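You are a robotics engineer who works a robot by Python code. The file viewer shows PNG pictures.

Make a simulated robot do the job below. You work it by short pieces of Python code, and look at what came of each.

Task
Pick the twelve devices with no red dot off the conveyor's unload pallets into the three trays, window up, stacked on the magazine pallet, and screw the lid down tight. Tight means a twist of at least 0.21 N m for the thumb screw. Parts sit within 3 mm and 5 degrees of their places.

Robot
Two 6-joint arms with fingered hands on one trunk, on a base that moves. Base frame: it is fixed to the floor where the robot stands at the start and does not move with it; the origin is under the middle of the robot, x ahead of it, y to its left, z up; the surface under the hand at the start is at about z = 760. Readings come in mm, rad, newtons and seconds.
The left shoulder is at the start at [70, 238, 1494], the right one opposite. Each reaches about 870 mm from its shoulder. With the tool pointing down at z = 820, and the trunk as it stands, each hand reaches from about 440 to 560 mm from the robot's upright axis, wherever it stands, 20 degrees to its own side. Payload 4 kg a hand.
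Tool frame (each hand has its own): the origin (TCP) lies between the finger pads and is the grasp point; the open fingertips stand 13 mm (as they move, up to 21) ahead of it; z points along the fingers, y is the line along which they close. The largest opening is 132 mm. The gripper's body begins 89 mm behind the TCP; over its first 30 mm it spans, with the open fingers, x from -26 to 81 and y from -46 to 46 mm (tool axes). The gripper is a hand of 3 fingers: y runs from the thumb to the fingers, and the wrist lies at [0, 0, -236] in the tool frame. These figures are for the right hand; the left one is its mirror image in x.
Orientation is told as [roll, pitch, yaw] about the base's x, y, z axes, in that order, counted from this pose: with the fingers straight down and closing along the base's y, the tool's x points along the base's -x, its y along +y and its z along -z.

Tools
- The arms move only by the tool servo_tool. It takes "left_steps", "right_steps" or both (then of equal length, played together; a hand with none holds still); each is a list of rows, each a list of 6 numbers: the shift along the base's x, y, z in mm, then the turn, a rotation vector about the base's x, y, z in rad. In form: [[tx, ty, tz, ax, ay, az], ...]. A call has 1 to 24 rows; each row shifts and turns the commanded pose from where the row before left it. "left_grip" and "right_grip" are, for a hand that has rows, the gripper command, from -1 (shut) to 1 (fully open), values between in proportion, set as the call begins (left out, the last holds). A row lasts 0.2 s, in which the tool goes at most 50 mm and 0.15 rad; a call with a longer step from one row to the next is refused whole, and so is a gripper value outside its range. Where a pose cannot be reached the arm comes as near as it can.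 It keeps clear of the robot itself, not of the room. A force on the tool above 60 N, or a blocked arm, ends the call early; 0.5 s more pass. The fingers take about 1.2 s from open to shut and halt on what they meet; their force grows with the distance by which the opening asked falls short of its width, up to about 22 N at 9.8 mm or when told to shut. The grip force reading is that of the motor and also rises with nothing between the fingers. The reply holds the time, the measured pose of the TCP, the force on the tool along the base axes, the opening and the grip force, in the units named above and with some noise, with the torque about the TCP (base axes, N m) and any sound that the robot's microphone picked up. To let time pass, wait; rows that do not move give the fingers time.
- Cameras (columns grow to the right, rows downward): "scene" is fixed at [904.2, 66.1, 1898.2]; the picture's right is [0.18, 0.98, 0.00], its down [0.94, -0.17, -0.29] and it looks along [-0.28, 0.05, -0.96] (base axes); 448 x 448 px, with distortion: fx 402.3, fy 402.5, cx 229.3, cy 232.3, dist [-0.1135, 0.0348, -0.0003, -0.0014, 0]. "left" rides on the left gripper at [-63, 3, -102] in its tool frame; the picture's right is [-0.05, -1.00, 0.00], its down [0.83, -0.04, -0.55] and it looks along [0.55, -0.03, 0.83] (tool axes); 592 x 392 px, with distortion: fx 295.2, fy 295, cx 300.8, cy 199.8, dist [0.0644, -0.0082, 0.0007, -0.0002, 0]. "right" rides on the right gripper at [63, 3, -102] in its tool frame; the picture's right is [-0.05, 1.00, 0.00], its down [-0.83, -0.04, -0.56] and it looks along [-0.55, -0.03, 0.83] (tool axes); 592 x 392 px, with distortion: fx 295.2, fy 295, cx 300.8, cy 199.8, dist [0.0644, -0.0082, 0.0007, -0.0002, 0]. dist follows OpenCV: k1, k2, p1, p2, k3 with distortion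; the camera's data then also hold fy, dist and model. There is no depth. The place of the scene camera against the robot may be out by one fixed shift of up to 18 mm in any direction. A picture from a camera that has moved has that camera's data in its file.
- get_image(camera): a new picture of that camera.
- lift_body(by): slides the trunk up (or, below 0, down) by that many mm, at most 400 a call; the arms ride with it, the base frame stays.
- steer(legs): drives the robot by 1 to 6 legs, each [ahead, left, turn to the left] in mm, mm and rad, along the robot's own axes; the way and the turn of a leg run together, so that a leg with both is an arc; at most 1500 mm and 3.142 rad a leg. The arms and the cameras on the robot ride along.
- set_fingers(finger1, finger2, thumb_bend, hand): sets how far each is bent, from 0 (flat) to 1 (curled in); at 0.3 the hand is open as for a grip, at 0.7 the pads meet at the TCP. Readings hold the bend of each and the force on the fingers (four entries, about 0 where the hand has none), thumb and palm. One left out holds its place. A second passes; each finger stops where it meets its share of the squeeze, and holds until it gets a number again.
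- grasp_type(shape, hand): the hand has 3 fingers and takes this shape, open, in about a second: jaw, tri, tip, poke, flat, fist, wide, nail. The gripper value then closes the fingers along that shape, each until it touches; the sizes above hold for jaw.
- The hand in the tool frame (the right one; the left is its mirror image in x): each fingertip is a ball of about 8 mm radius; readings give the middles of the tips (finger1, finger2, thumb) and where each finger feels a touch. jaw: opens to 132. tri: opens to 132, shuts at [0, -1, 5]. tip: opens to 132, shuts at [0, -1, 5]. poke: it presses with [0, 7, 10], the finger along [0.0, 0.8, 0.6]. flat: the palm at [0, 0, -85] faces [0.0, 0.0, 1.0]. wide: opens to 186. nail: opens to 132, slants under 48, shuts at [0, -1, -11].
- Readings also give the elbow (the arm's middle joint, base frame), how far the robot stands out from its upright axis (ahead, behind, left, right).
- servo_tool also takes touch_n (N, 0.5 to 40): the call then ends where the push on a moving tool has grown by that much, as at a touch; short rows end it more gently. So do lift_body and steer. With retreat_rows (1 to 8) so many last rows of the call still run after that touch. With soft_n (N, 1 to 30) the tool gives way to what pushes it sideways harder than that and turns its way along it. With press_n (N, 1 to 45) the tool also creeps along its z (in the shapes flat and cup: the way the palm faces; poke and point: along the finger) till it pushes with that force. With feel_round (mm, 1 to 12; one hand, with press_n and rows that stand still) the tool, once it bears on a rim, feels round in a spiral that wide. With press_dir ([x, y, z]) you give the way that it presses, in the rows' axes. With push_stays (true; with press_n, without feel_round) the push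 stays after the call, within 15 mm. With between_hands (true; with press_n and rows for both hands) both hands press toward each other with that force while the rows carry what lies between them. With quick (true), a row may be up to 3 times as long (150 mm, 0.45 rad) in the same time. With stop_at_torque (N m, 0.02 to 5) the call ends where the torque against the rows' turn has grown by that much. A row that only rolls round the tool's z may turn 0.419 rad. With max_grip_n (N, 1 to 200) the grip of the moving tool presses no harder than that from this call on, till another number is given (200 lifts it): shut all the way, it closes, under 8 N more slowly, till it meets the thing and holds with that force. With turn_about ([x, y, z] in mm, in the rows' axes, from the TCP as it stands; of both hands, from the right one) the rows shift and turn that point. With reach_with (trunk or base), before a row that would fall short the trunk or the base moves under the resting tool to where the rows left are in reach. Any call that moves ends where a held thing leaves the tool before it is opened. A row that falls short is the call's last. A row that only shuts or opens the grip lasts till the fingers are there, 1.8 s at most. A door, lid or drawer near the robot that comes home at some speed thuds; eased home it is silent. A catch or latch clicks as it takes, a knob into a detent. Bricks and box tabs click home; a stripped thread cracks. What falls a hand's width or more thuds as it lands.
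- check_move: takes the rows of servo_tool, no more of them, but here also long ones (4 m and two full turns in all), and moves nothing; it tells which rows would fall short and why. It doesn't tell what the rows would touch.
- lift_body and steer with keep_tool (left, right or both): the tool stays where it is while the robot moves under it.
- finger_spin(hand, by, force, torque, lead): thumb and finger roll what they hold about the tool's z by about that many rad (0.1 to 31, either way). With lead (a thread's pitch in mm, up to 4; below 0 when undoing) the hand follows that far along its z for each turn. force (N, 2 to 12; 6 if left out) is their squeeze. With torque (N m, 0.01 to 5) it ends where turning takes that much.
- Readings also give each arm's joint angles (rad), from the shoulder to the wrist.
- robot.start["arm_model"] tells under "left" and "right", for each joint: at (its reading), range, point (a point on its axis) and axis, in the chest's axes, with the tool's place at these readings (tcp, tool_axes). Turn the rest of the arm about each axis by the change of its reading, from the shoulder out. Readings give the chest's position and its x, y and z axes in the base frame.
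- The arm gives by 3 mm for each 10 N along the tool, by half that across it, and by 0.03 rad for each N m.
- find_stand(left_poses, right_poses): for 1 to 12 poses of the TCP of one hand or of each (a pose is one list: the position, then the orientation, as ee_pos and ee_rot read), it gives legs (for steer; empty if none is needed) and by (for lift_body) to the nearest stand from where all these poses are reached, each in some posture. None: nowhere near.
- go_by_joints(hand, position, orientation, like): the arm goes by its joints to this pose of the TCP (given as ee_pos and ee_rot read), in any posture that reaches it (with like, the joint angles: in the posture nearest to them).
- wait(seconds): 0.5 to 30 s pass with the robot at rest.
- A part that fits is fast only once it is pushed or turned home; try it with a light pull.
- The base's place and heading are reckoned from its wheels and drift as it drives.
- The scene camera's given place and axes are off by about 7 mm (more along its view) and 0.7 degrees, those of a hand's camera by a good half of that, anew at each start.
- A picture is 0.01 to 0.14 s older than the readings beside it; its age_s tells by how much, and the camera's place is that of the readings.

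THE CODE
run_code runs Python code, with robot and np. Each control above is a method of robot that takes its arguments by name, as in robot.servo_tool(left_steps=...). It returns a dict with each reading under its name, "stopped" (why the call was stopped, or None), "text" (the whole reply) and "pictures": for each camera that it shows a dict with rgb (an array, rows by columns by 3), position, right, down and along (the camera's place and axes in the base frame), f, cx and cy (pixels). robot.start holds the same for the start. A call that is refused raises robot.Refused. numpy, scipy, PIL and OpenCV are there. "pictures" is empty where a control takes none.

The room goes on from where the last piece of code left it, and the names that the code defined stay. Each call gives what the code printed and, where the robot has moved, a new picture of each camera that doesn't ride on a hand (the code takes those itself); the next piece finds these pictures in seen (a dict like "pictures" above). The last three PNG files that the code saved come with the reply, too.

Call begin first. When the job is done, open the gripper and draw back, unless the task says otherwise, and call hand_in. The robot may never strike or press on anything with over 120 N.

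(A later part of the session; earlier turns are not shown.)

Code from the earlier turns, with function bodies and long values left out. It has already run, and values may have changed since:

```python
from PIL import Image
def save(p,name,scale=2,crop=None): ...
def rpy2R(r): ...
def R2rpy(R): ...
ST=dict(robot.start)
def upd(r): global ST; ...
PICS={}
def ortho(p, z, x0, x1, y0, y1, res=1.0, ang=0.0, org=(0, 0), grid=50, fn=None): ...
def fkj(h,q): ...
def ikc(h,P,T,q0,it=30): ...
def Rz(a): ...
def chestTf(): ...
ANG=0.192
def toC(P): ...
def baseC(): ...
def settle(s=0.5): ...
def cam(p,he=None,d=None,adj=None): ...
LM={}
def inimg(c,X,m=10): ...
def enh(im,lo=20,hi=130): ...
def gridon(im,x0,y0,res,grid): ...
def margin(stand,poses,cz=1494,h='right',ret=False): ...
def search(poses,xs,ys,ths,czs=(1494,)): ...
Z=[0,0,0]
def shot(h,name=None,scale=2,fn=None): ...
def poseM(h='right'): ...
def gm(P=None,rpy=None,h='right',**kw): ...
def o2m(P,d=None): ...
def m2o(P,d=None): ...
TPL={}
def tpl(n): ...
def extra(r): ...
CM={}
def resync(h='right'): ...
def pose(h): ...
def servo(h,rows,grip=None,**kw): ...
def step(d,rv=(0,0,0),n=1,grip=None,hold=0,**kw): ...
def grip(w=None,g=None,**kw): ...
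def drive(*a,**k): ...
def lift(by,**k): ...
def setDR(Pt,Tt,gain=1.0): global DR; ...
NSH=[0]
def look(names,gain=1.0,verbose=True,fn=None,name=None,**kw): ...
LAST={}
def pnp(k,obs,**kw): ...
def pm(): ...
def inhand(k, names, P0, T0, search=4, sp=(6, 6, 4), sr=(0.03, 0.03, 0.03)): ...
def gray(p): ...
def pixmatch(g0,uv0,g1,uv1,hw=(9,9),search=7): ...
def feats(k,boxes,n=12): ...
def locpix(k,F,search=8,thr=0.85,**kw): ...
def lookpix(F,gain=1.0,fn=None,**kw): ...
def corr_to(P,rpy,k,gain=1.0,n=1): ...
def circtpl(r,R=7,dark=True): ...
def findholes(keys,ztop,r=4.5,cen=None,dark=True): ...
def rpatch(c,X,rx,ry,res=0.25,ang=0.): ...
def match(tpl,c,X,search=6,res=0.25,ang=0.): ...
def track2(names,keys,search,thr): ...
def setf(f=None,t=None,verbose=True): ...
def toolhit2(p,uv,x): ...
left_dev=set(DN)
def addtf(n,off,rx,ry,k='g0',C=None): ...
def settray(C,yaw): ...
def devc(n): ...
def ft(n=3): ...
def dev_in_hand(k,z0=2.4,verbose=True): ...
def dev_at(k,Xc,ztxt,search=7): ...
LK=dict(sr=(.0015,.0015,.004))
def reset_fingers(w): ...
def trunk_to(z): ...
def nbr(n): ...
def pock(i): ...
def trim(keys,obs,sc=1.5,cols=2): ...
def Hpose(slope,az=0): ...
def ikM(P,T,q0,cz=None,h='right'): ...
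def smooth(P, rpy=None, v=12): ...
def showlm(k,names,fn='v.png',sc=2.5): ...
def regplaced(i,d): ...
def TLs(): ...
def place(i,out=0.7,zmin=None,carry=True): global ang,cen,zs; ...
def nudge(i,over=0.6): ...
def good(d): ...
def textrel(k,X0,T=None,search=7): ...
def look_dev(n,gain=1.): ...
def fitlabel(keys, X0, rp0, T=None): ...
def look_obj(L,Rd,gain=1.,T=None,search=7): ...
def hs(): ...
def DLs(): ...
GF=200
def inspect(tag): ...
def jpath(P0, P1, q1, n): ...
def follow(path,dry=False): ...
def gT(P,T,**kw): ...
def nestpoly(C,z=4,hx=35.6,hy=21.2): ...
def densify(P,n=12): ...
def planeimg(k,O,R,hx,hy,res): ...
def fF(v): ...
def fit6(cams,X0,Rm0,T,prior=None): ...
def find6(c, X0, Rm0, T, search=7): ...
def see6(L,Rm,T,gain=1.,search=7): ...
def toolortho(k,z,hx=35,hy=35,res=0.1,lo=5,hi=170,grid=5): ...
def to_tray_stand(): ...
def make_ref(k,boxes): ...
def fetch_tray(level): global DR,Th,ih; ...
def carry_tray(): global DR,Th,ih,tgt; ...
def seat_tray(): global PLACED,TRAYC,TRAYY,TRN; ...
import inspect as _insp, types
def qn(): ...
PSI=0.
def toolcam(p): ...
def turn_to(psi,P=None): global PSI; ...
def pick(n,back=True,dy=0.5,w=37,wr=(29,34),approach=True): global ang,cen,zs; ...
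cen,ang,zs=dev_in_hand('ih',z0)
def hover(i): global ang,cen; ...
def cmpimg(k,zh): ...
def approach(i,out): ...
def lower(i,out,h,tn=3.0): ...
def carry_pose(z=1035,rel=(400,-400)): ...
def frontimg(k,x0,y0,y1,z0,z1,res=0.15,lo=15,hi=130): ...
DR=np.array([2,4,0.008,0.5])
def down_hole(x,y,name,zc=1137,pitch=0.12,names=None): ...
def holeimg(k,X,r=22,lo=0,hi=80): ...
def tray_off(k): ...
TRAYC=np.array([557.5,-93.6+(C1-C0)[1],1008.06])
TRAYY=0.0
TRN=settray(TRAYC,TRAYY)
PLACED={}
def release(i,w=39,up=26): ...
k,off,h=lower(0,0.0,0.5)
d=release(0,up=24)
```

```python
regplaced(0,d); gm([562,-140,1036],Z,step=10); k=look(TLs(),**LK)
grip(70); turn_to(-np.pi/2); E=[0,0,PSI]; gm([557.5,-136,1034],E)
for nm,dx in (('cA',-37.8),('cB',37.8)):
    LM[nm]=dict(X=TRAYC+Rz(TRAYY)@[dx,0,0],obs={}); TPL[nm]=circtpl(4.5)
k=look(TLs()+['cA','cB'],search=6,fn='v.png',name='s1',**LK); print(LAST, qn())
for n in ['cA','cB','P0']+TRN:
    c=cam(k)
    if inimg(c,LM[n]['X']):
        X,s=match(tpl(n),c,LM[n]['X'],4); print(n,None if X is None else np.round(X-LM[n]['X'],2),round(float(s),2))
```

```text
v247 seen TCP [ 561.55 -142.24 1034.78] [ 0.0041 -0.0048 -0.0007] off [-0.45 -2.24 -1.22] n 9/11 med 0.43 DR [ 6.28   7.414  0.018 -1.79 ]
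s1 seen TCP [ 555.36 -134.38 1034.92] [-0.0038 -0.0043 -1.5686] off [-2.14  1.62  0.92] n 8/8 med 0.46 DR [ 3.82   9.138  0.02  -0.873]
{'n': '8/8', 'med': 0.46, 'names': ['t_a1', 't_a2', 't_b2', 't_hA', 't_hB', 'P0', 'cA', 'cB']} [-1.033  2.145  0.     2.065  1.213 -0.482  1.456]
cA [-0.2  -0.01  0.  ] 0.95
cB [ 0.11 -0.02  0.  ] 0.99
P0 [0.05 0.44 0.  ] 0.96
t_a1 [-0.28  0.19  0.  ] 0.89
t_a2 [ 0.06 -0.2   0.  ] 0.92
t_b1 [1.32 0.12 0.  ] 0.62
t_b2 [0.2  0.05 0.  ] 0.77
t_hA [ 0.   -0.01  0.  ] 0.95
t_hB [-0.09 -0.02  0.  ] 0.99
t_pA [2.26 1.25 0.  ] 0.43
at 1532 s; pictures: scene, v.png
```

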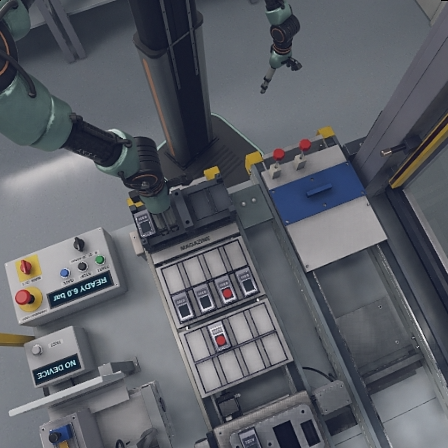

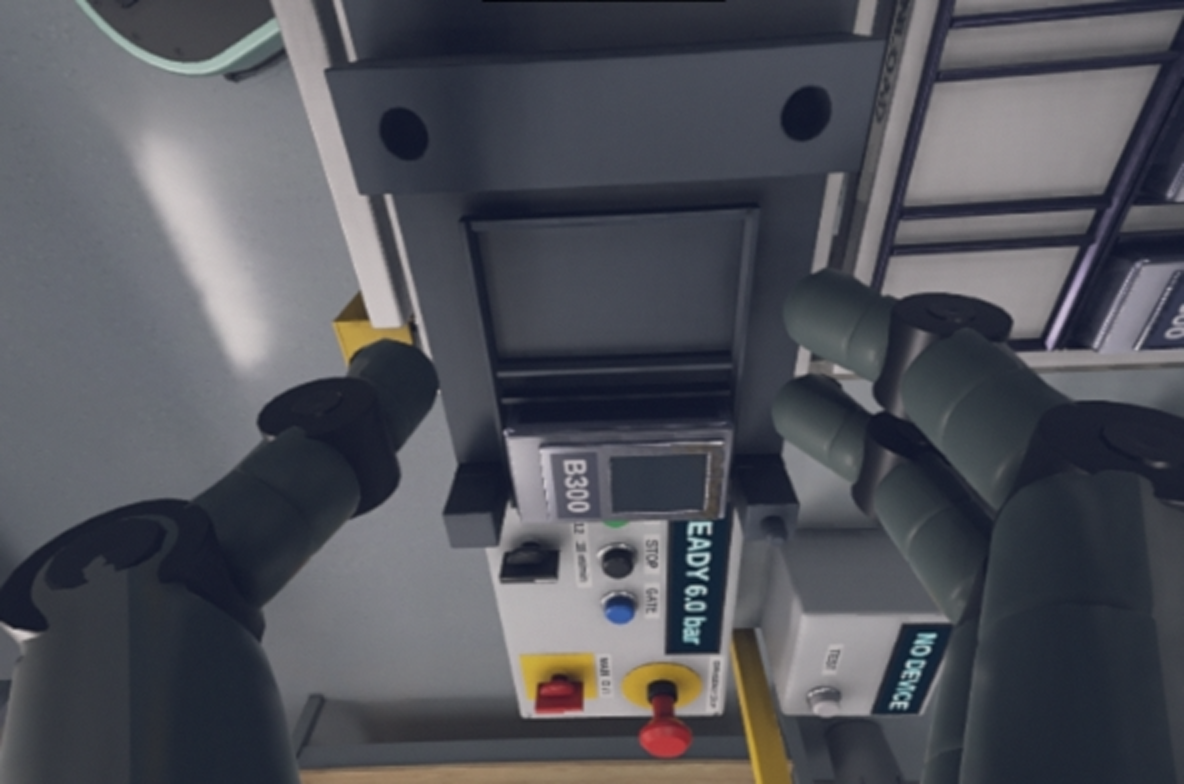

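```python
print(ST['right_elbow'], toC(ST['right_elbow']))
qa=qn(); qnorm=np.array([-0.31,0.92,0,2.05,0.86,-1.56,0.77])
def fkM(q):
    c,A=chestTf(); p,t,J,pts=fkj('right',q); return o2m(toC(c+A@p)),Rz(DR[2]-ANG)@A@t
for P in ([557.5,-136,1034],[565,-150,1050],[570,-165,1050],[575,-175,1055],[580,-180,1060]):
    q1,n1,_=ikM(P,rpy2R(E),qa); q2,n2,_=ikM(P,rpy2R(E),qnorm)
    dev=[np.round(fkM(q1+(q2-q1)*s)[0]-P,1) for s in (.25,.5,.75)]
    print(P,q1,n1,q2,n2,dev)
```

```text
[546.4, -170.9, 1560.5] [ 503.74808665 -272.02506355 1560.5       ]
[557.5, -136, 1034] [-1.04  2.16  0.    2.05  1.24 -0.46  1.45] 0.0 [-0.37  0.98  0.    2.05  0.89 -1.49  0.81] 0.0 [array([ 19.1, -36.7,  13. ]), array([ 20.9, -52.6,  14. ]), array([ 12.4, -40.7,   7.1])]
[565, -150, 1050] [-0.92  1.99  0.    2.05  1.31 -0.61  1.24] 0.0 [-0.42  1.15  0.    2.05  1.01 -1.38  0.86] 0.0 [array([  7.7, -19.9,   5. ]), array([  8.9, -27.4,   5.7]), array([  5.9, -21.2,   2.8])]
[570, -165, 1050] [-0.86  1.88  0.    2.03  1.33 -0.7   1.13] 0.0 [-0.48  1.27  0.    2.02  1.09 -1.27  0.87] 0.0 [array([  2.7, -10.1,   4. ]), array([  4.2, -15. ,   4.5]), array([  3.4, -12.7,   2.8])]
[575, -175, 1055] [-0.76  1.73  0.    2.01  1.31 -0.83  1.02] 0.0 [-0.55  1.41  0.    2.01  1.18 -1.14  0.9 ] 0.0 [array([ 2.1, -2.5,  1.1]), array([ 2.3, -3.5,  1.5]), array([ 2.1, -2.4,  1.3])]
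[580, -180, 1060] [-0.64  1.57  0.    2.    1.27 -1.    0.94] 0.5 [-0.64  1.57  0.    2.    1.27 -1.    0.94] 0.5 [array([-0.3,  0.5, -0.2]), array([-0.3,  0.5, -0.2]), array([-0.3,  0.5, -0.2])]
at 1532 s; pictures: none, as the robot has not moved
```

```python
gm([570,-165,1052],E,step=8); print(qn())
drive(-60,105,0.4)
P,T=pose('right'); P=np.array(ST['right_ee_pos']); c,A=chestTf(); P2=P+A@np.array([15,25,5])
qt,n_,_=ikc('right',A.T@(P2-c),A.T@T,qnorm,60); print(np.round(qt,2),n_)
r=upd(robot.go_by_joints(hand='right',position=[float(x) for x in P2],orientation=[float(x) for x in R2rpy(T)],like=[float(x) for x in qt])); CM.clear(); extra(r); print(qn()); pm()
```

```text
[-0.836  1.841  0.     2.032  1.318 -0.735  1.107]
base C [-62.422 101.272   0.395] front 228 stopped None
[-0.31  1.02  0.    2.04  0.95 -1.54  0.81] 0.0012057303080002173
[-0.332  1.052  0.     2.056  0.969 -1.504  0.831]
read [ 421.8 -138.2 1058. ] [-0.006  0.    -1.566] F [0.0, 0.0, 0.0] T [0.02, 0.05, 0.02] w 69.8 g 0.1 ff [0.0, 0.0, 0.0, 0.1, 0.0, 0.0] stop None
at 1538 s; pictures: scene
```

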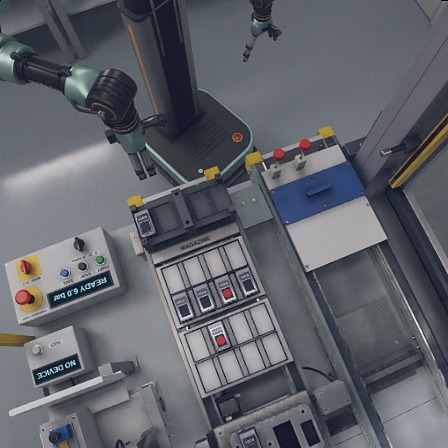

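```python
gm([425,-130,1045],E); drive(85,85,0.4); pm(); gm([560,-136,1040],E,step=12)
k=look(TLs()+['cA','cB'],search=10,**LK); print(LAST,qn())
gm([680,-150,1040],E); X=devc('D10'); gm([X[0],X[1],975],E); reset_fingers(70)
Pt,a,s=look_dev('D10'); print(Pt,a,s); gm([X[0]-0.7,X[1],955],E,step=8); Pt,a,s=look_dev('D10',.6); print(Pt-X,a,s,hs(),qn()); save(PICS['v%d'%NSH[0]],'v.png')
```

```text
base C [85.835 88.344  0.392] front 376 stopped None
read [ 572.6 -146.3 1044.8] [ 0.    -0.005 -1.572] F [0.4, -0.5, 0.0] T [0.0, 0.03, 0.01] w 69.8 g 0.0 ff [0.0, 0.0, 0.0, 0.0, 0.0, 0.1] stop None
v249 seen TCP [ 561.25 -135.61 1041.95] [ 0.0016 -0.0076 -1.5753] off [1.25 0.39 1.95] n 9/9 med 0.3 DR [5.725 9.323 0.016 1.081]
{'n': '9/9', 'med': 0.3, 'names': ['t_a1', 't_a2', 't_b2', 't_hA', 't_hB', 'P0', 'D10', 'cA', 'cB']} [-0.29   0.878  0.     2.056  0.824 -1.604  0.78 ]
[ 758.59585267 -170.24364327  972.93640804] -0.0030097675323486326 0.98039484
[-1.51517966 -1.17159469 15.45363028] -0.001067047119140625 0.95621 (68.4, [0.0, 0.0, 0.0], [[11.4, 43.8, 5.1], [-11.5, 41.6, 5.4], [0.0, -43.5, 4.1]]) [ 0.457  0.531  0.     0.915  0.48  -1.447  0.087]
at 1553 s; pictures: scene, v.png
```

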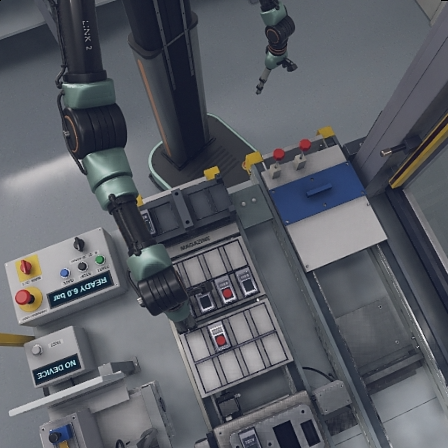

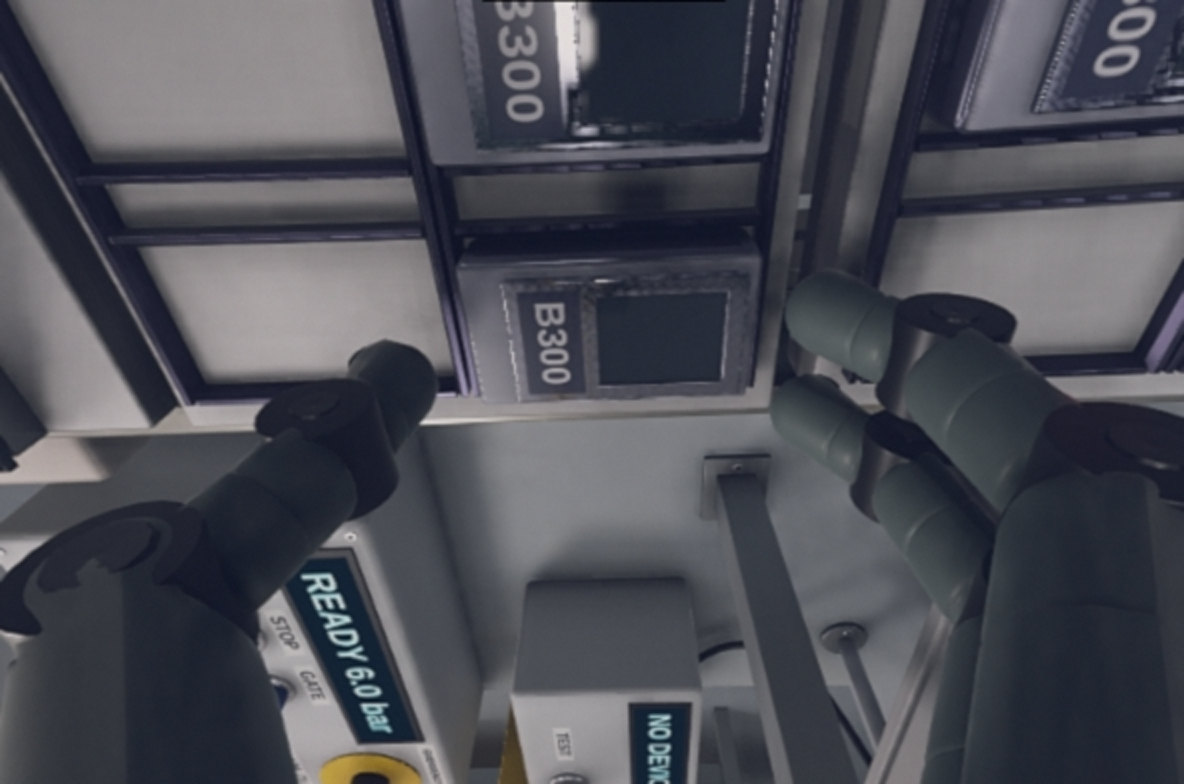

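```python
k='v%d'%NSH[0]; c=toolcam(PICS[k]); Pt=PICS[k]['tcp'][0]; c['position']=c['position']+Pt
Image.fromarray(gridon(enh(ortho(c,X[2]-0.7,715,805,-200,-145,0.1,grid=0),20,170),715,-200,0.1,5)).save('o.png'); print(X,Pt)
```

```text
[ 760.25229876 -173.16675082  941.82449167] [ 758.7371191  -174.33834551  957.27812195]
at 1553 s; pictures: o.png
```

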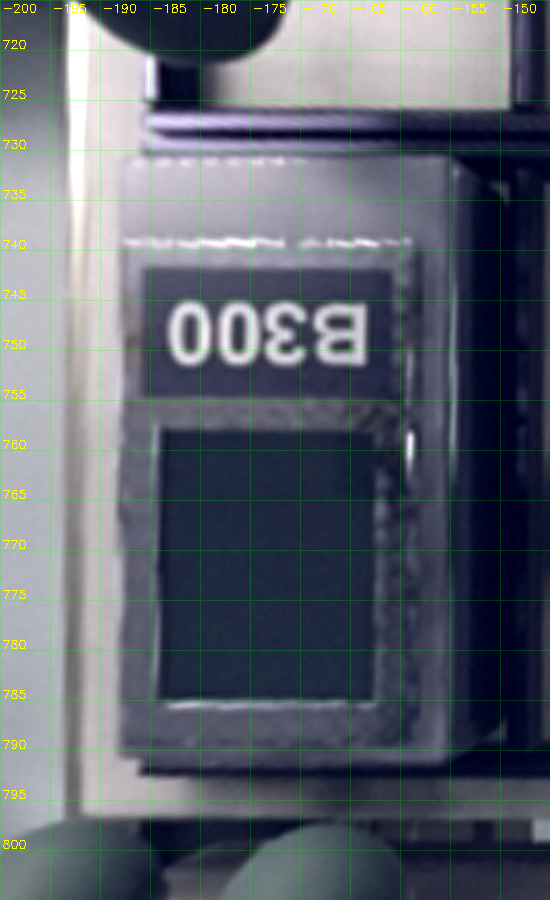

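```python
def pick_end(n,w=68):
    global cen,ang,zs
    X=devc(n); E=[0,0,PSI]; tp=np.array([X[0]-0.2,X[1],0]); zg=X[2]-3.3
    gm(tp+[0,0,zg+12],E,step=5); look_dev(n,.6)
    gm(tp+[0,0,zg+7],E,step=3,touch_n=3.5); Pt,a,s=look_dev(n,.6); print('  at +7',np.round(Pt-tp-[0,0,zg],2),round(a,3))
    gm(tp+[0,0,zg],E,step=2,touch_n=3.5); Pt,a,s=look_dev(n,.3)
    print('  down at',np.round(Pt-tp-[0,0,zg],2),'F',ST['right_mean force'],'ff',ST['right_finger forces'],ST['right_touch'])
    if Pt[2]-zg>0.9 and ST['right_mean force'][2]<1.5:
        step([0,0,zg-Pt[2]],n=2,touch_n=3); Pt,a,s=look_dev(n,.3); print('  again',np.round(Pt-tp-[0,0,zg],2),'F',ST['right_mean force'],'ff',ST['right_finger forces'])
    assert Pt[2]-zg<1.9 and np.abs(Pt-tp)[1]<1.3
    grip(g=-1,max_grip_n=GF); settle(1); print('  grip w',ST['right_width'],'ff',ST['right_finger forces'],ST.get('right_touch'),'F',ST['right_mean force'])
    assert 57<ST['right_width']<65
    step([0,0,4],n=3); settle(1); left_dev.discard(n); shot('right','ih0'); _,_,z0=dev_in_hand('ih0',2.7)
    step([0,0,5],n=3); settle(1); shot('right','ih',fn='v.png'); cen,ang,zs=dev_in_hand('ih',z0); pm(); print(ST['right_touch'])
pick_end('D10')
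```

```text
at +7 [0.27 0.21 6.77] -0.001
  down at [-0.16  0.97  0.93] F [-0.17, -0.12, 0.86] ff [0.0, 0.0, 0.0, 0.0, 0.5, 0.0] [None, None, [-0.3, -39.0, 10.0]]
  again [ 0.46 -0.02  0.78] F [-1.03, 0.03, 0.26] ff [0.0, 0.0, 0.1, 0.0, 0.7, 0.1]
  grip w 58.8 ff [6.0, 6.3, 0.0, 0.0, 11.9, 0.0] [[12.2, 30.5, 6.1], [-11.2, 30.6, 5.7], [0.3, -34.4, 5.1]] F [0.24, -0.17, 2.93]
  in hand: centre [-0.42  0.44  2.7 ] yaw -0.0014 z by scale 2.5 ncc 0.918
  in hand: centre [-0.45  0.3   2.47] yaw -0.0004 z by scale 2.5 ncc 0.921
read [ 760.  -172.5  948.7] [ 1.000e-03  6.000e-03 -1.568e+00] F [-0.2, -1.4, -0.1] T [0.04, -0.01, 0.02] w 57.9 g 21.7 ff [10.3, 10.4, 0.0, 0.1, 20.7, 0.0] stop None
[[11.2, 31.4, 5.2], [-11.1, 30.3, 4.4], [0.4, -33.7, 4.3]]
at 1564 s; pictures: scene, v.png
```

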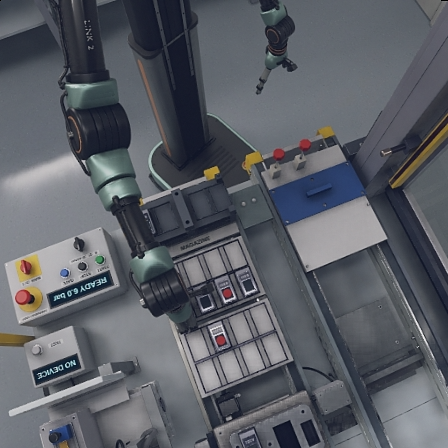

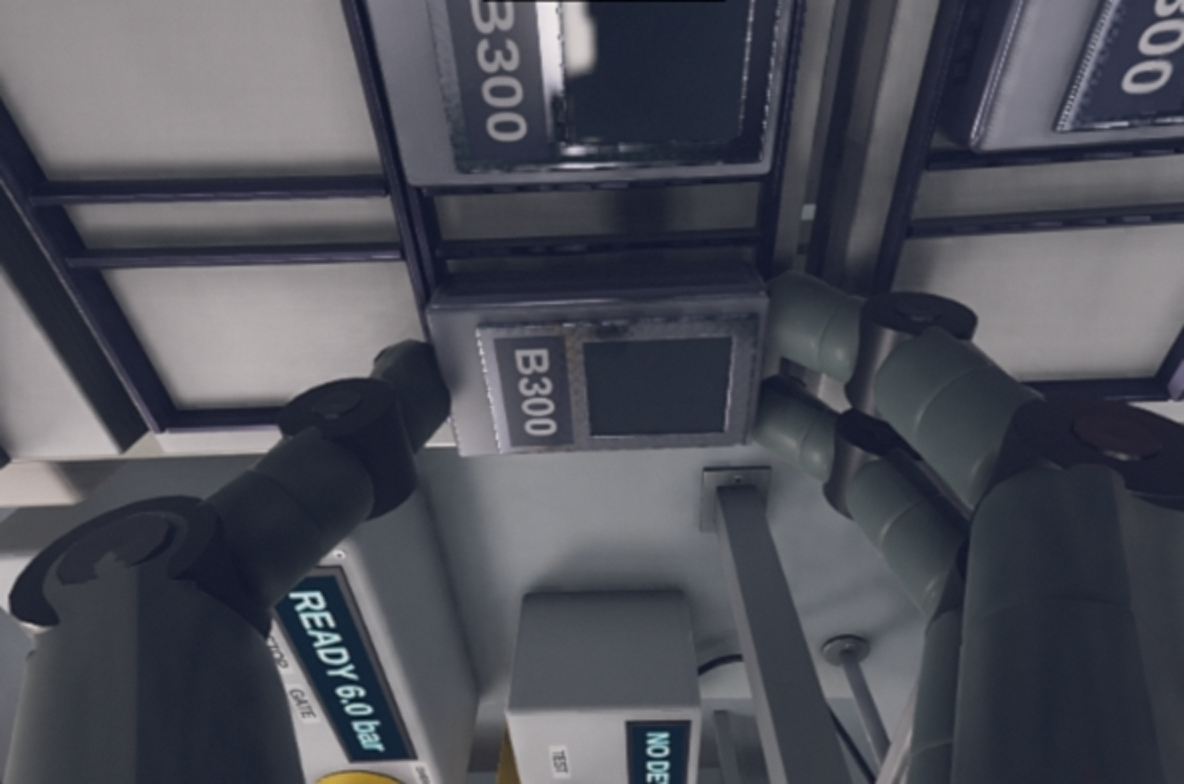

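```python
def TLs(): return TRN+list(PLACED.values())+DLs()+(['cA','cB'] if abs(PSI)>1 else [])
def hover(i):
    global cen,ang
    PC=pock(i); zt=TRAYC[2]+29; ZZ=[0,0,PSI]; y=np.clip(PC[1],-170,-20)
    p=poseM()[0]
    if p[2]<965: smooth([p[0],p[1],968],ZZ,v=8)
    smooth([700,y,max(970,poseM()[0][2])],ZZ,v=10); smooth([672,y,zt],ZZ,v=10)
    smooth([PC[0],PC[1],zt],ZZ,v=10)
    k=look(TLs(),search=8,fn='v.png',**LK); print(LAST); cen,ang,z2=dev_in_hand(k,zs); assert abs(z2-zs)<1.2
    return k
k=hover(1); approach(1,0.0); k,off,h=lower(1,0.0,7); save(PICS[k],'v.png')
```

```text
v256 seen TCP [ 558.21 -137.2  1036.7 ] [ 2.0000e-04  3.5000e-03 -1.5664e+00] off [ 0.71 -0.98 -0.36] n 6/6 med 0.47 DR [ 3.711 11.177  0.02   1.173]
{'n': '6/6', 'med': 0.47, 'names': ['t_a2', 't_hA', 't_hB', 'P0', 'cA', 'cB']}
  in hand: centre [-0.34  0.48  2.47] yaw 0.0087 z by scale 1.0 ncc 0.746
Traceback (most recent call last):
  File "code158", line 11, in <module>
    k=hover(1); approach(1,0.0); k,off,h=lower(1,0.0,7); save(PICS[k],'v.png')
  File "code158", line 9, in hover
    k=look(TLs(),search=8,fn='v.png',**LK); print(LAST); cen,ang,z2=dev_in_hand(k,zs); assert abs(z2-zs)<1.2
                                                                                              ^^^^^^^^^^^^^^
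AssertionError
at 1574 s; pictures: scene, v.png
```

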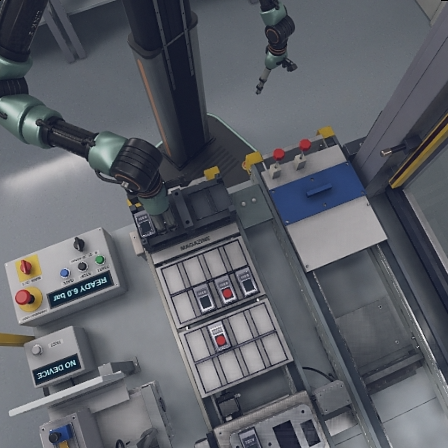

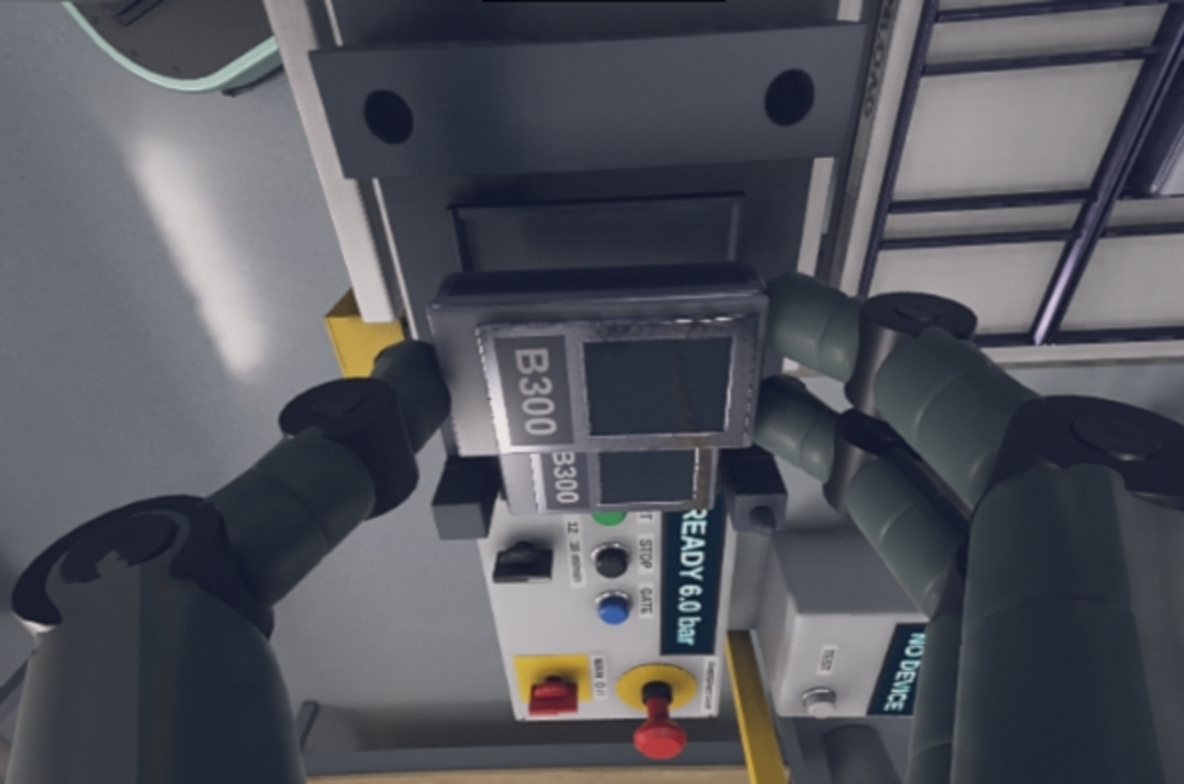

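```python
cen=np.array([-0.05,0.35,2.47]); ang=0.0
approach(1,0.0); k,off,h=lower(1,0.0,7); 
if np.abs(off).max()>0.6: k,off,h=lower(1,0.0,6.5)
if np.abs(off).max()<0.8: k,off,h=lower(1,0.0,0.3)
save(PICS[k],'v.png')
```

```text
at +13 [-0.17  0.27 12.67] 5/6
  pocket 1 device off [ 0.4  -0.44] above seat 6.5 F [-0.22, -0.18, -0.39] ff [10.4, 10.4, 0.0, 0.0, 20.8, 0.0] 5/6
  pocket 1 device off [ 0.05 -0.21] above seat 0.2 F [-0.01, 0.16, -0.28] ff [10.4, 10.5, 0.0, 0.0, 20.8, 0.0] 5/6
at 1581 s; pictures: scene, v.png
```

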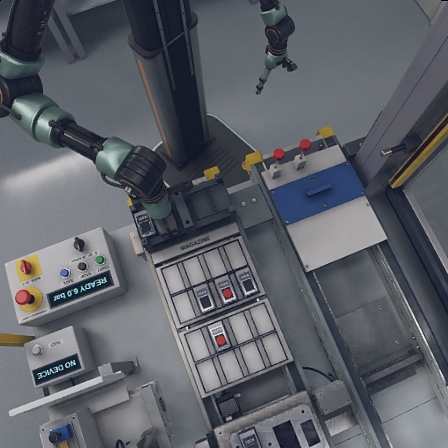

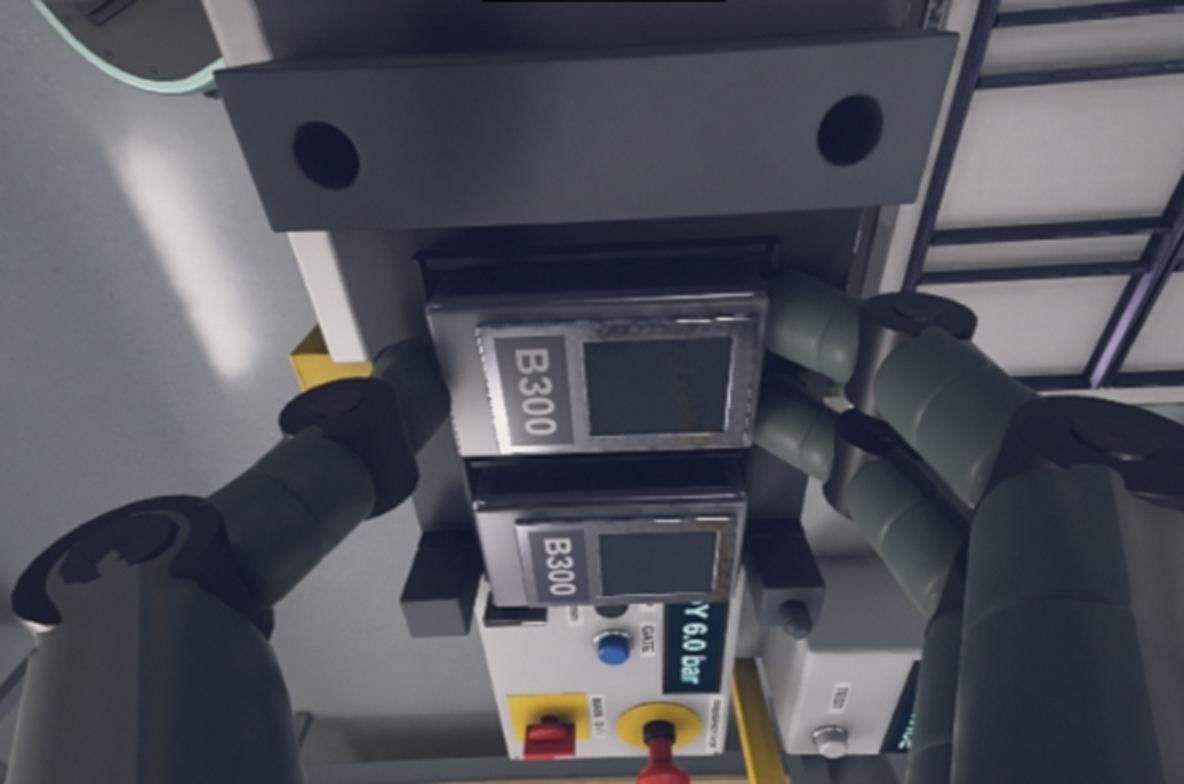

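```python
d=release(1,w=68,up=29); print(good(d)); regplaced(1,d)
exec(_insp.getsource(margin).replace('2.2-q[1]','1.45-q[1]'))
pB=[([558,2,1040],Z),([558,-48,1040],E),([558,2,1005],Z),([558,-48,1005],E),([761,-12,938],Z),([761,-12,975],Z),([672,-20,1040],Z),([760,-120,938],E),([760,-120,975],E)]
res=search(pB,[60,90,120,140],[100,130,160,190,220,250],[0.3,0.4,0.5,0.6],czs=(1494,)); print(res[:8])
for r_ in margin(res[0][1:4],pB,res[0][4],ret=True): print(r_)
```

```text
opened (67.7, [0.1, 0.0, 0.0]) [0.14, 0.26, 0.16]
  placed {'off': [0.06, -0.23], 'yaw': 0.006, 'dz': -0.3, 'ncc': 0.98} 6/6
True
[(np.float64(0.285), 90, 160, 0.5, 1494), (np.float64(0.244), 90, 100, 0.6, 1494), (np.float64(0.243), 60, 100, 0.6, 1494), (np.float64(0.241), 140, 250, 0.3, 1494), (np.float64(0.241), 120, 100, 0.6, 1494), (np.float64(0.239), 138, 190, 0.4, 1494), (np.float64(0.239), 127, 100, 0.6, 1494), (np.float64(0.231), 120, 250, 0.3, 1494)]
([558, 2, 1040], np.float64(0.3), [-0.28, 0.73, 0.0, 2.11, 0.71, -1.7, -0.72])
([558, -48, 1040], np.float64(0.32), [-0.49, 1.13, 0.0, 2.1, 0.96, -1.36, 0.99])
([558, 2, 1005], np.float64(0.35), [-0.28, 0.63, 0.0, 2.02, 0.61, -1.66, -0.81])
([558, -48, 1005], np.float64(0.49), [-0.44, 0.92, 0.0, 2.02, 0.82, -1.43, 0.86])
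([761, -12, 938], np.float64(0.52), [0.41, 0.46, 0.0, 0.97, 0.42, -1.44, -1.33])
([761, -12, 975], np.float64(0.46), [0.38, 0.5, 0.0, 1.11, 0.46, -1.55, -1.28])
([672, -20, 1040], np.float64(0.29), [0.04, 0.7, 0.0, 1.71, 0.71, -1.72, -0.98])
([760, -120, 938], np.float64(0.45), [0.34, 0.65, 0.0, 0.9, 0.62, -1.36, 0.1])
([760, -120, 975], np.float64(0.55), [0.29, 0.71, 0.0, 1.05, 0.68, -1.46, 0.17])
at 1586 s; pictures: scene, v0.png
```

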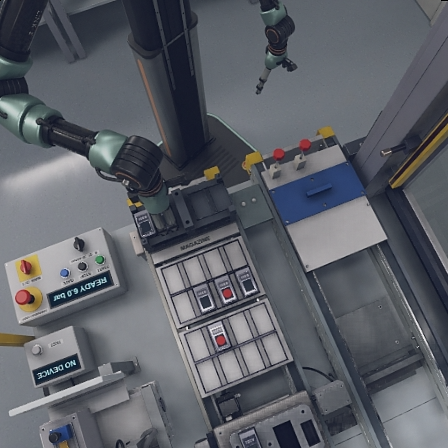

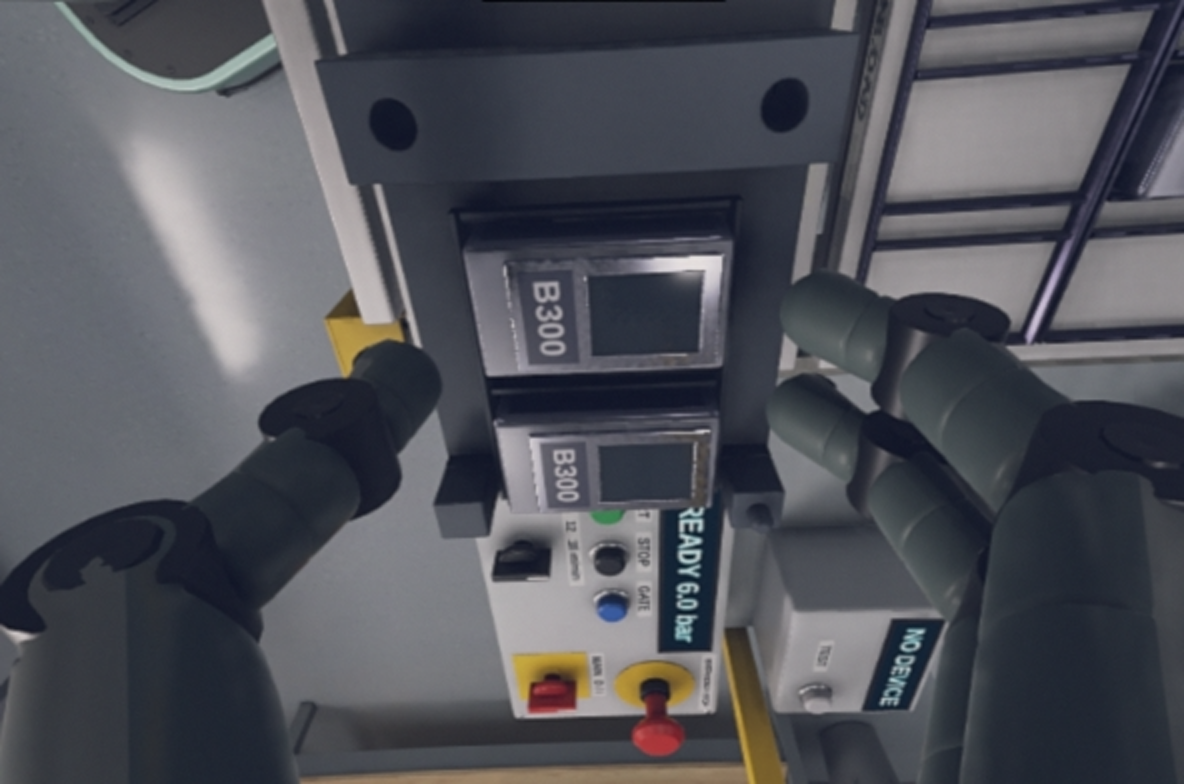

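```python
def baseM(): b=baseC(); p=o2m([b[0],b[1],0]); return np.array([p[0],p[1],b[2]+DR[2]])
def driveM(x,y,th,**kw): p=m2o([x,y,0]); return drive(p[0],p[1],th-DR[2],**kw)
print(baseM()); gm([570,-130,1043],E); driveM(88,155,0.5); print(baseM()); pm()
turn_to(0.,[575,-30,1043]); grip(g=1); k=look(TLs(),search=10,fn='v0.png',**LK); print(LAST,qn())
pick('D13'); k=hover(3); approach(3,0.0); k,off,h=lower(3,0.0,7); save(PICS[k],'v.png')
```

```text
[88.10316372 89.89110157  0.4108841 ]
base C [ 88.589 155.961   0.479] front 385 stopped None
[ 89.75910278 157.41515555   0.4978841 ]
read [ 587.3  -13.4 1044.7] [ 0.002 -0.006 -1.484] F [0.5, 0.7, -0.7] T [-0.01, -0.02, 0.03] w 67.7 g 0.0 ff [0.0, 0.0, 0.0, 0.1, 0.1, 0.0] stop None
  resync [ 1.1 -5.  -0.2]
v262 seen TCP [ 575.77  -37.21 1041.29] [ 0.0026  0.005  -0.0037] off [ 1.06 -2.87 -1.71] n 12/14 med 0.38 DR [ 5.156  8.225  0.017 -0.306]
{'n': '12/14', 'med': 0.38, 'names': ['t_a3', 't_a4', 't_b4', 't_hA', 't_hB', 'P1', 'D11', 'D12', 'D13', 'D21', 'W1', 'W2']} [-0.33   0.944  0.     2.056  0.878 -1.546 -0.682]
D13 nbrs (True, False) yaw 0.001 ncc 0.97 w 37.8
  down at [-1.36  0.17  0.2 ] F [0.63, -1.0, 2.43] ff [0.0, 0.1, 0.0, 0.0, 2.6, 0.0]
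  grip w 31.9 ff [6.7, 7.2, 0.0, 0.0, 14.5, 0.1] [[11.4, 17.2, 6.3], [-11.1, 17.6, 6.3], [-0.2, -20.0, 5.8]] F [0.19, -0.66, 3.05]
  in hand: centre [1.63 0.05 3.11] yaw 0.0047 z by scale 3.2 ncc 0.974
v267 seen TCP [ 557.37    2.89 1037.31] [ 0.0004 -0.0002  0.0034] off [-0.13  1.31  0.25] n 9/10 med 0.34 DR [4.554 9.429 0.021 0.722]
{'n': '9/10', 'med': 0.34, 'names': ['t_a3', 't_a4', 't_hA', 't_hB', 'D11', 'D21', 'W1', 'W2', 'R2']}
  in hand: centre [1.61 0.07 3.21] yaw 0.0062 z by scale 3.3 ncc 0.974
  at +13 [-0.1   0.08 12.41] 6/7
  pocket 3 device off [ 0.64 -1.32] above seat 7.3 F [-0.16, -0.31, -0.35] ff [9.5, 10.1, 0.0, 0.1, 19.4, 0.0] 5/6
at 1629 s; pictures: scene, v0.png, v.png
```

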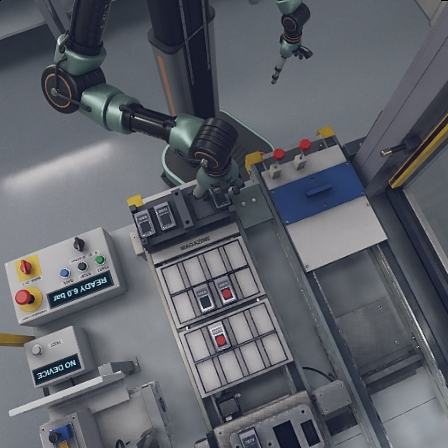

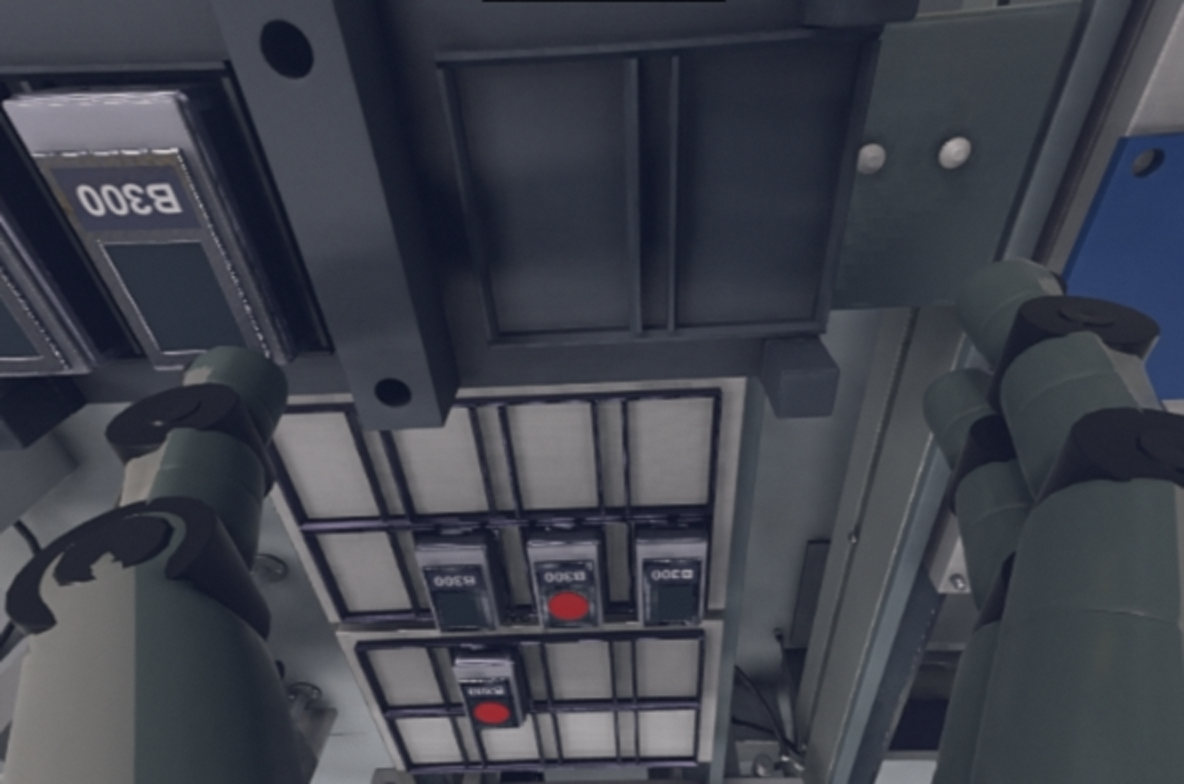

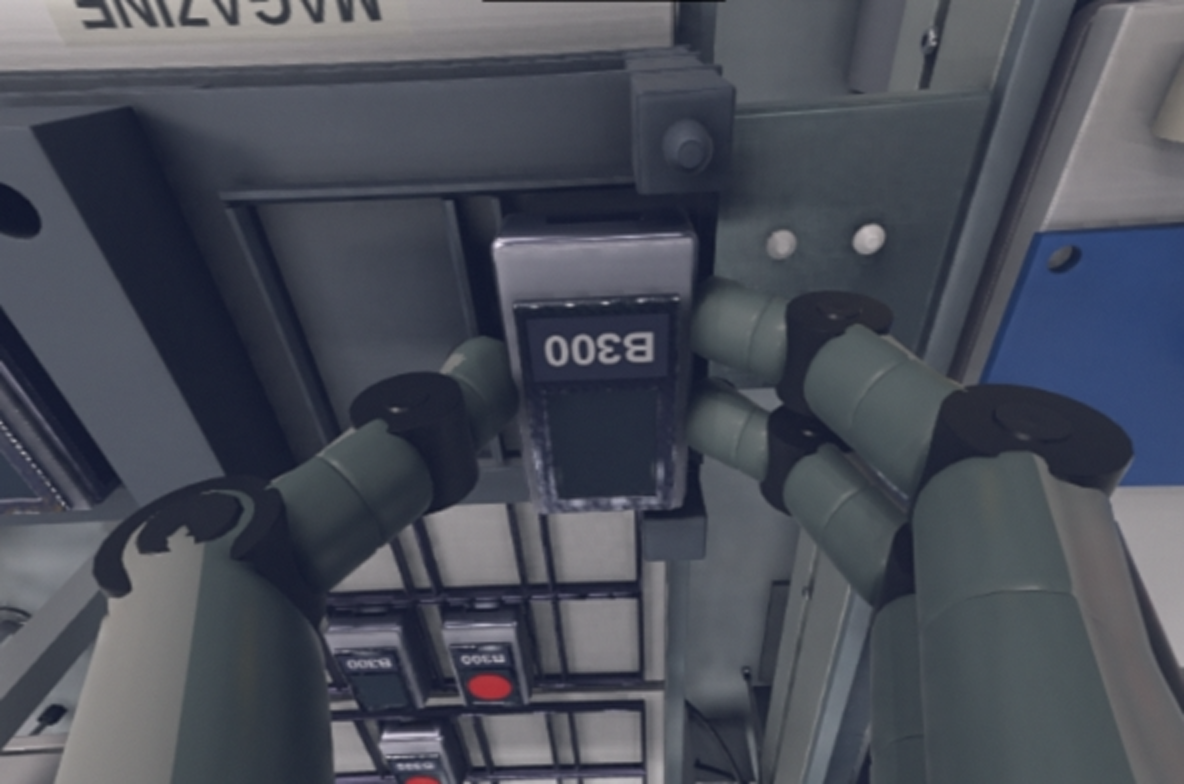

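```python
cen=cen+[0.4,0,0]
for j in range(3):
    k,off,h=lower(3,0.0,6.5)
    if np.abs(off).max()<0.7: break
k,off,h=lower(3,0.0,1.0)
if h<2.5: d=release(3,up=29); print(good(d))
```

```text
pocket 3 device off [ 1.06 -1.37] above seat 7.3 F [0.3, -0.26, -0.53] ff [9.5, 10.0, 0.1, 0.0, 19.5, 0.0] 5/6
  pocket 3 device off [0.31 0.15] above seat 6.3 F [0.16, 0.08, -0.49] ff [9.6, 10.0, 0.0, 0.0, 19.5, 0.0] 5/6
  >> stopped in row 4 (right hand): the force on the tool changed by as much as was asked; the commanded pose now lies on the row's line, as far along as the tool got
  pocket 3 device off [0.02 1.32] above seat 1.7 F [0.17, 0.15, 1.13] ff [9.5, 11.8, 0.0, 0.1, 19.6, 0.1] 5/6
  opened (37.8, [0.0, 0.0, 2.8]) [0.18, 1.71, 1.22]
  placed {'off': [-0.05, 1.25], 'yaw': 0.002, 'dz': -0.3, 'ncc': 0.98} 7/10
True
at 1639 s; pictures: scene, v0.png
```

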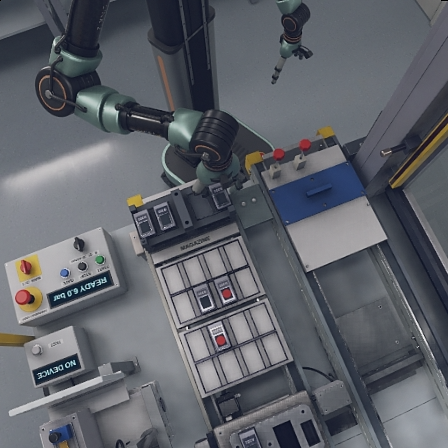

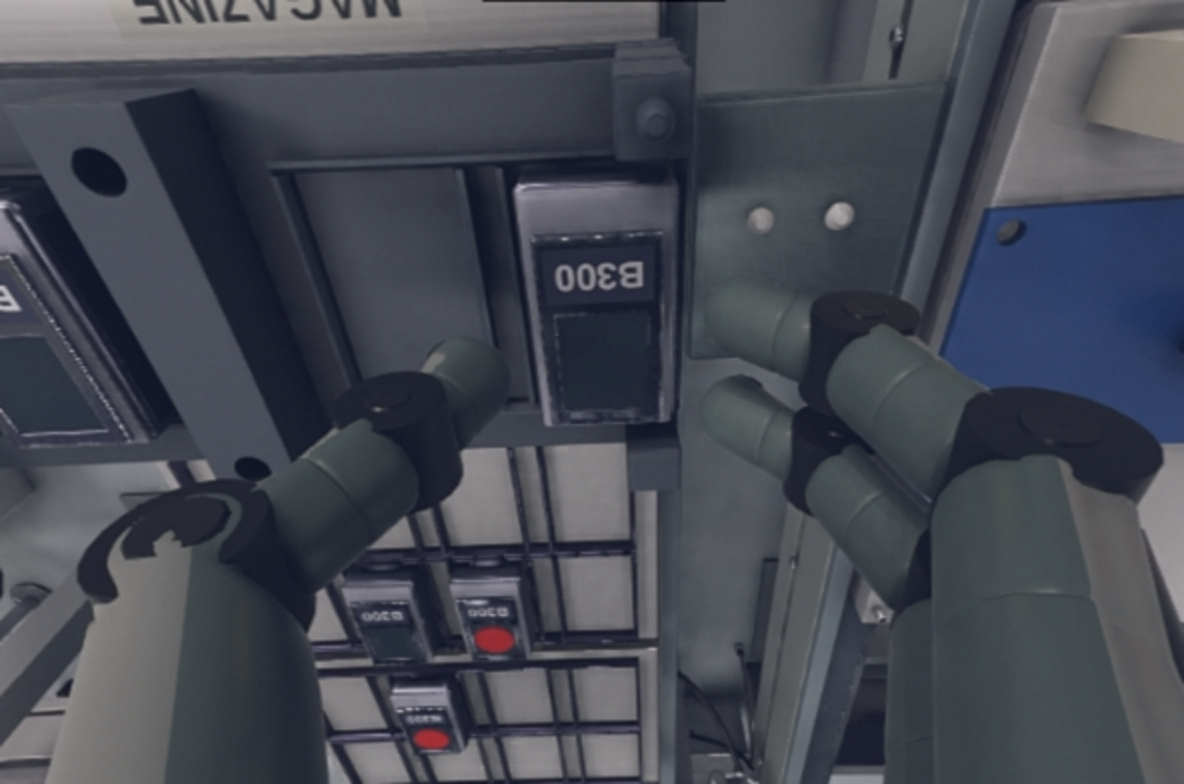

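```python
regplaced(3,d); gm([600,-20,1040],Z); gm([690,-60,1040],Z); turn_to(-np.pi/2); E=[0,0,PSI]
X=devc('D11'); gm([X[0],X[1],975],E); reset_fingers(69.5)
Pt,a,s=look_dev('D11'); print(Pt-X,a,s); gm([X[0]-0.2,X[1],957],E,step=8); Pt,a,s=look_dev('D11',.6); print(Pt-X,a,s,hs(),qn())
assert s>0.7 and abs(a)<0.03
pick_end('D11')
```

```text
[-3.60686164  3.1420065  34.4018167 ] -0.002727241516113281 0.9638802
[ 0.87540833 -1.24038618 15.08651433] 0.0037775373458862303 0.955525 (69.2, [0.0, 0.1, 0.0], [[12.0, 43.0, 5.1], [-11.7, 41.6, 5.0], [0.2, -44.1, 3.4]]) [ 0.319  0.675  0.     0.977  0.642 -1.414  0.145]
  at +7 [ 0.02 -0.1   6.77] 0.002
  down at [-0.59  0.87 -0.32] F [0.06, -0.26, 1.34] ff [0.3, 0.4, 0.0, 0.1, 0.9, 0.0] [[10.7, 37.0, 9.3], [-11.8, 36.9, 8.9], [0.2, -37.8, 8.8]]
  grip w 58.9 ff [5.7, 5.8, 0.1, 0.1, 11.1, 0.0] [[11.1, 32.8, 7.1], [-11.9, 32.4, 7.7], [0.2, -34.0, 5.5]] F [0.5, -0.03, 5.37]
  in hand: centre [ 0.75 -0.34  2.7 ] yaw 0.0086 z by scale 0.9 ncc 0.915
  in hand: centre [ 0.43 -1.56  0.91] yaw 0.0046 z by scale 1.8 ncc 0.92
read [ 759.7 -119.2  948.4] [-1.00e-03 -2.00e-03 -1.58e+00] F [0.6, 0.7, -0.3] T [-0.01, 0.02, 0.02] w 57.5 g 22.0 ff [10.2, 9.8, 0.0, 0.0, 20.0, 0.1] stop None
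[[11.8, 32.2, 4.0], [-11.9, 32.1, 5.1], [-0.2, -31.9, 4.2]]
at 1664 s; pictures: scene, v.png
```

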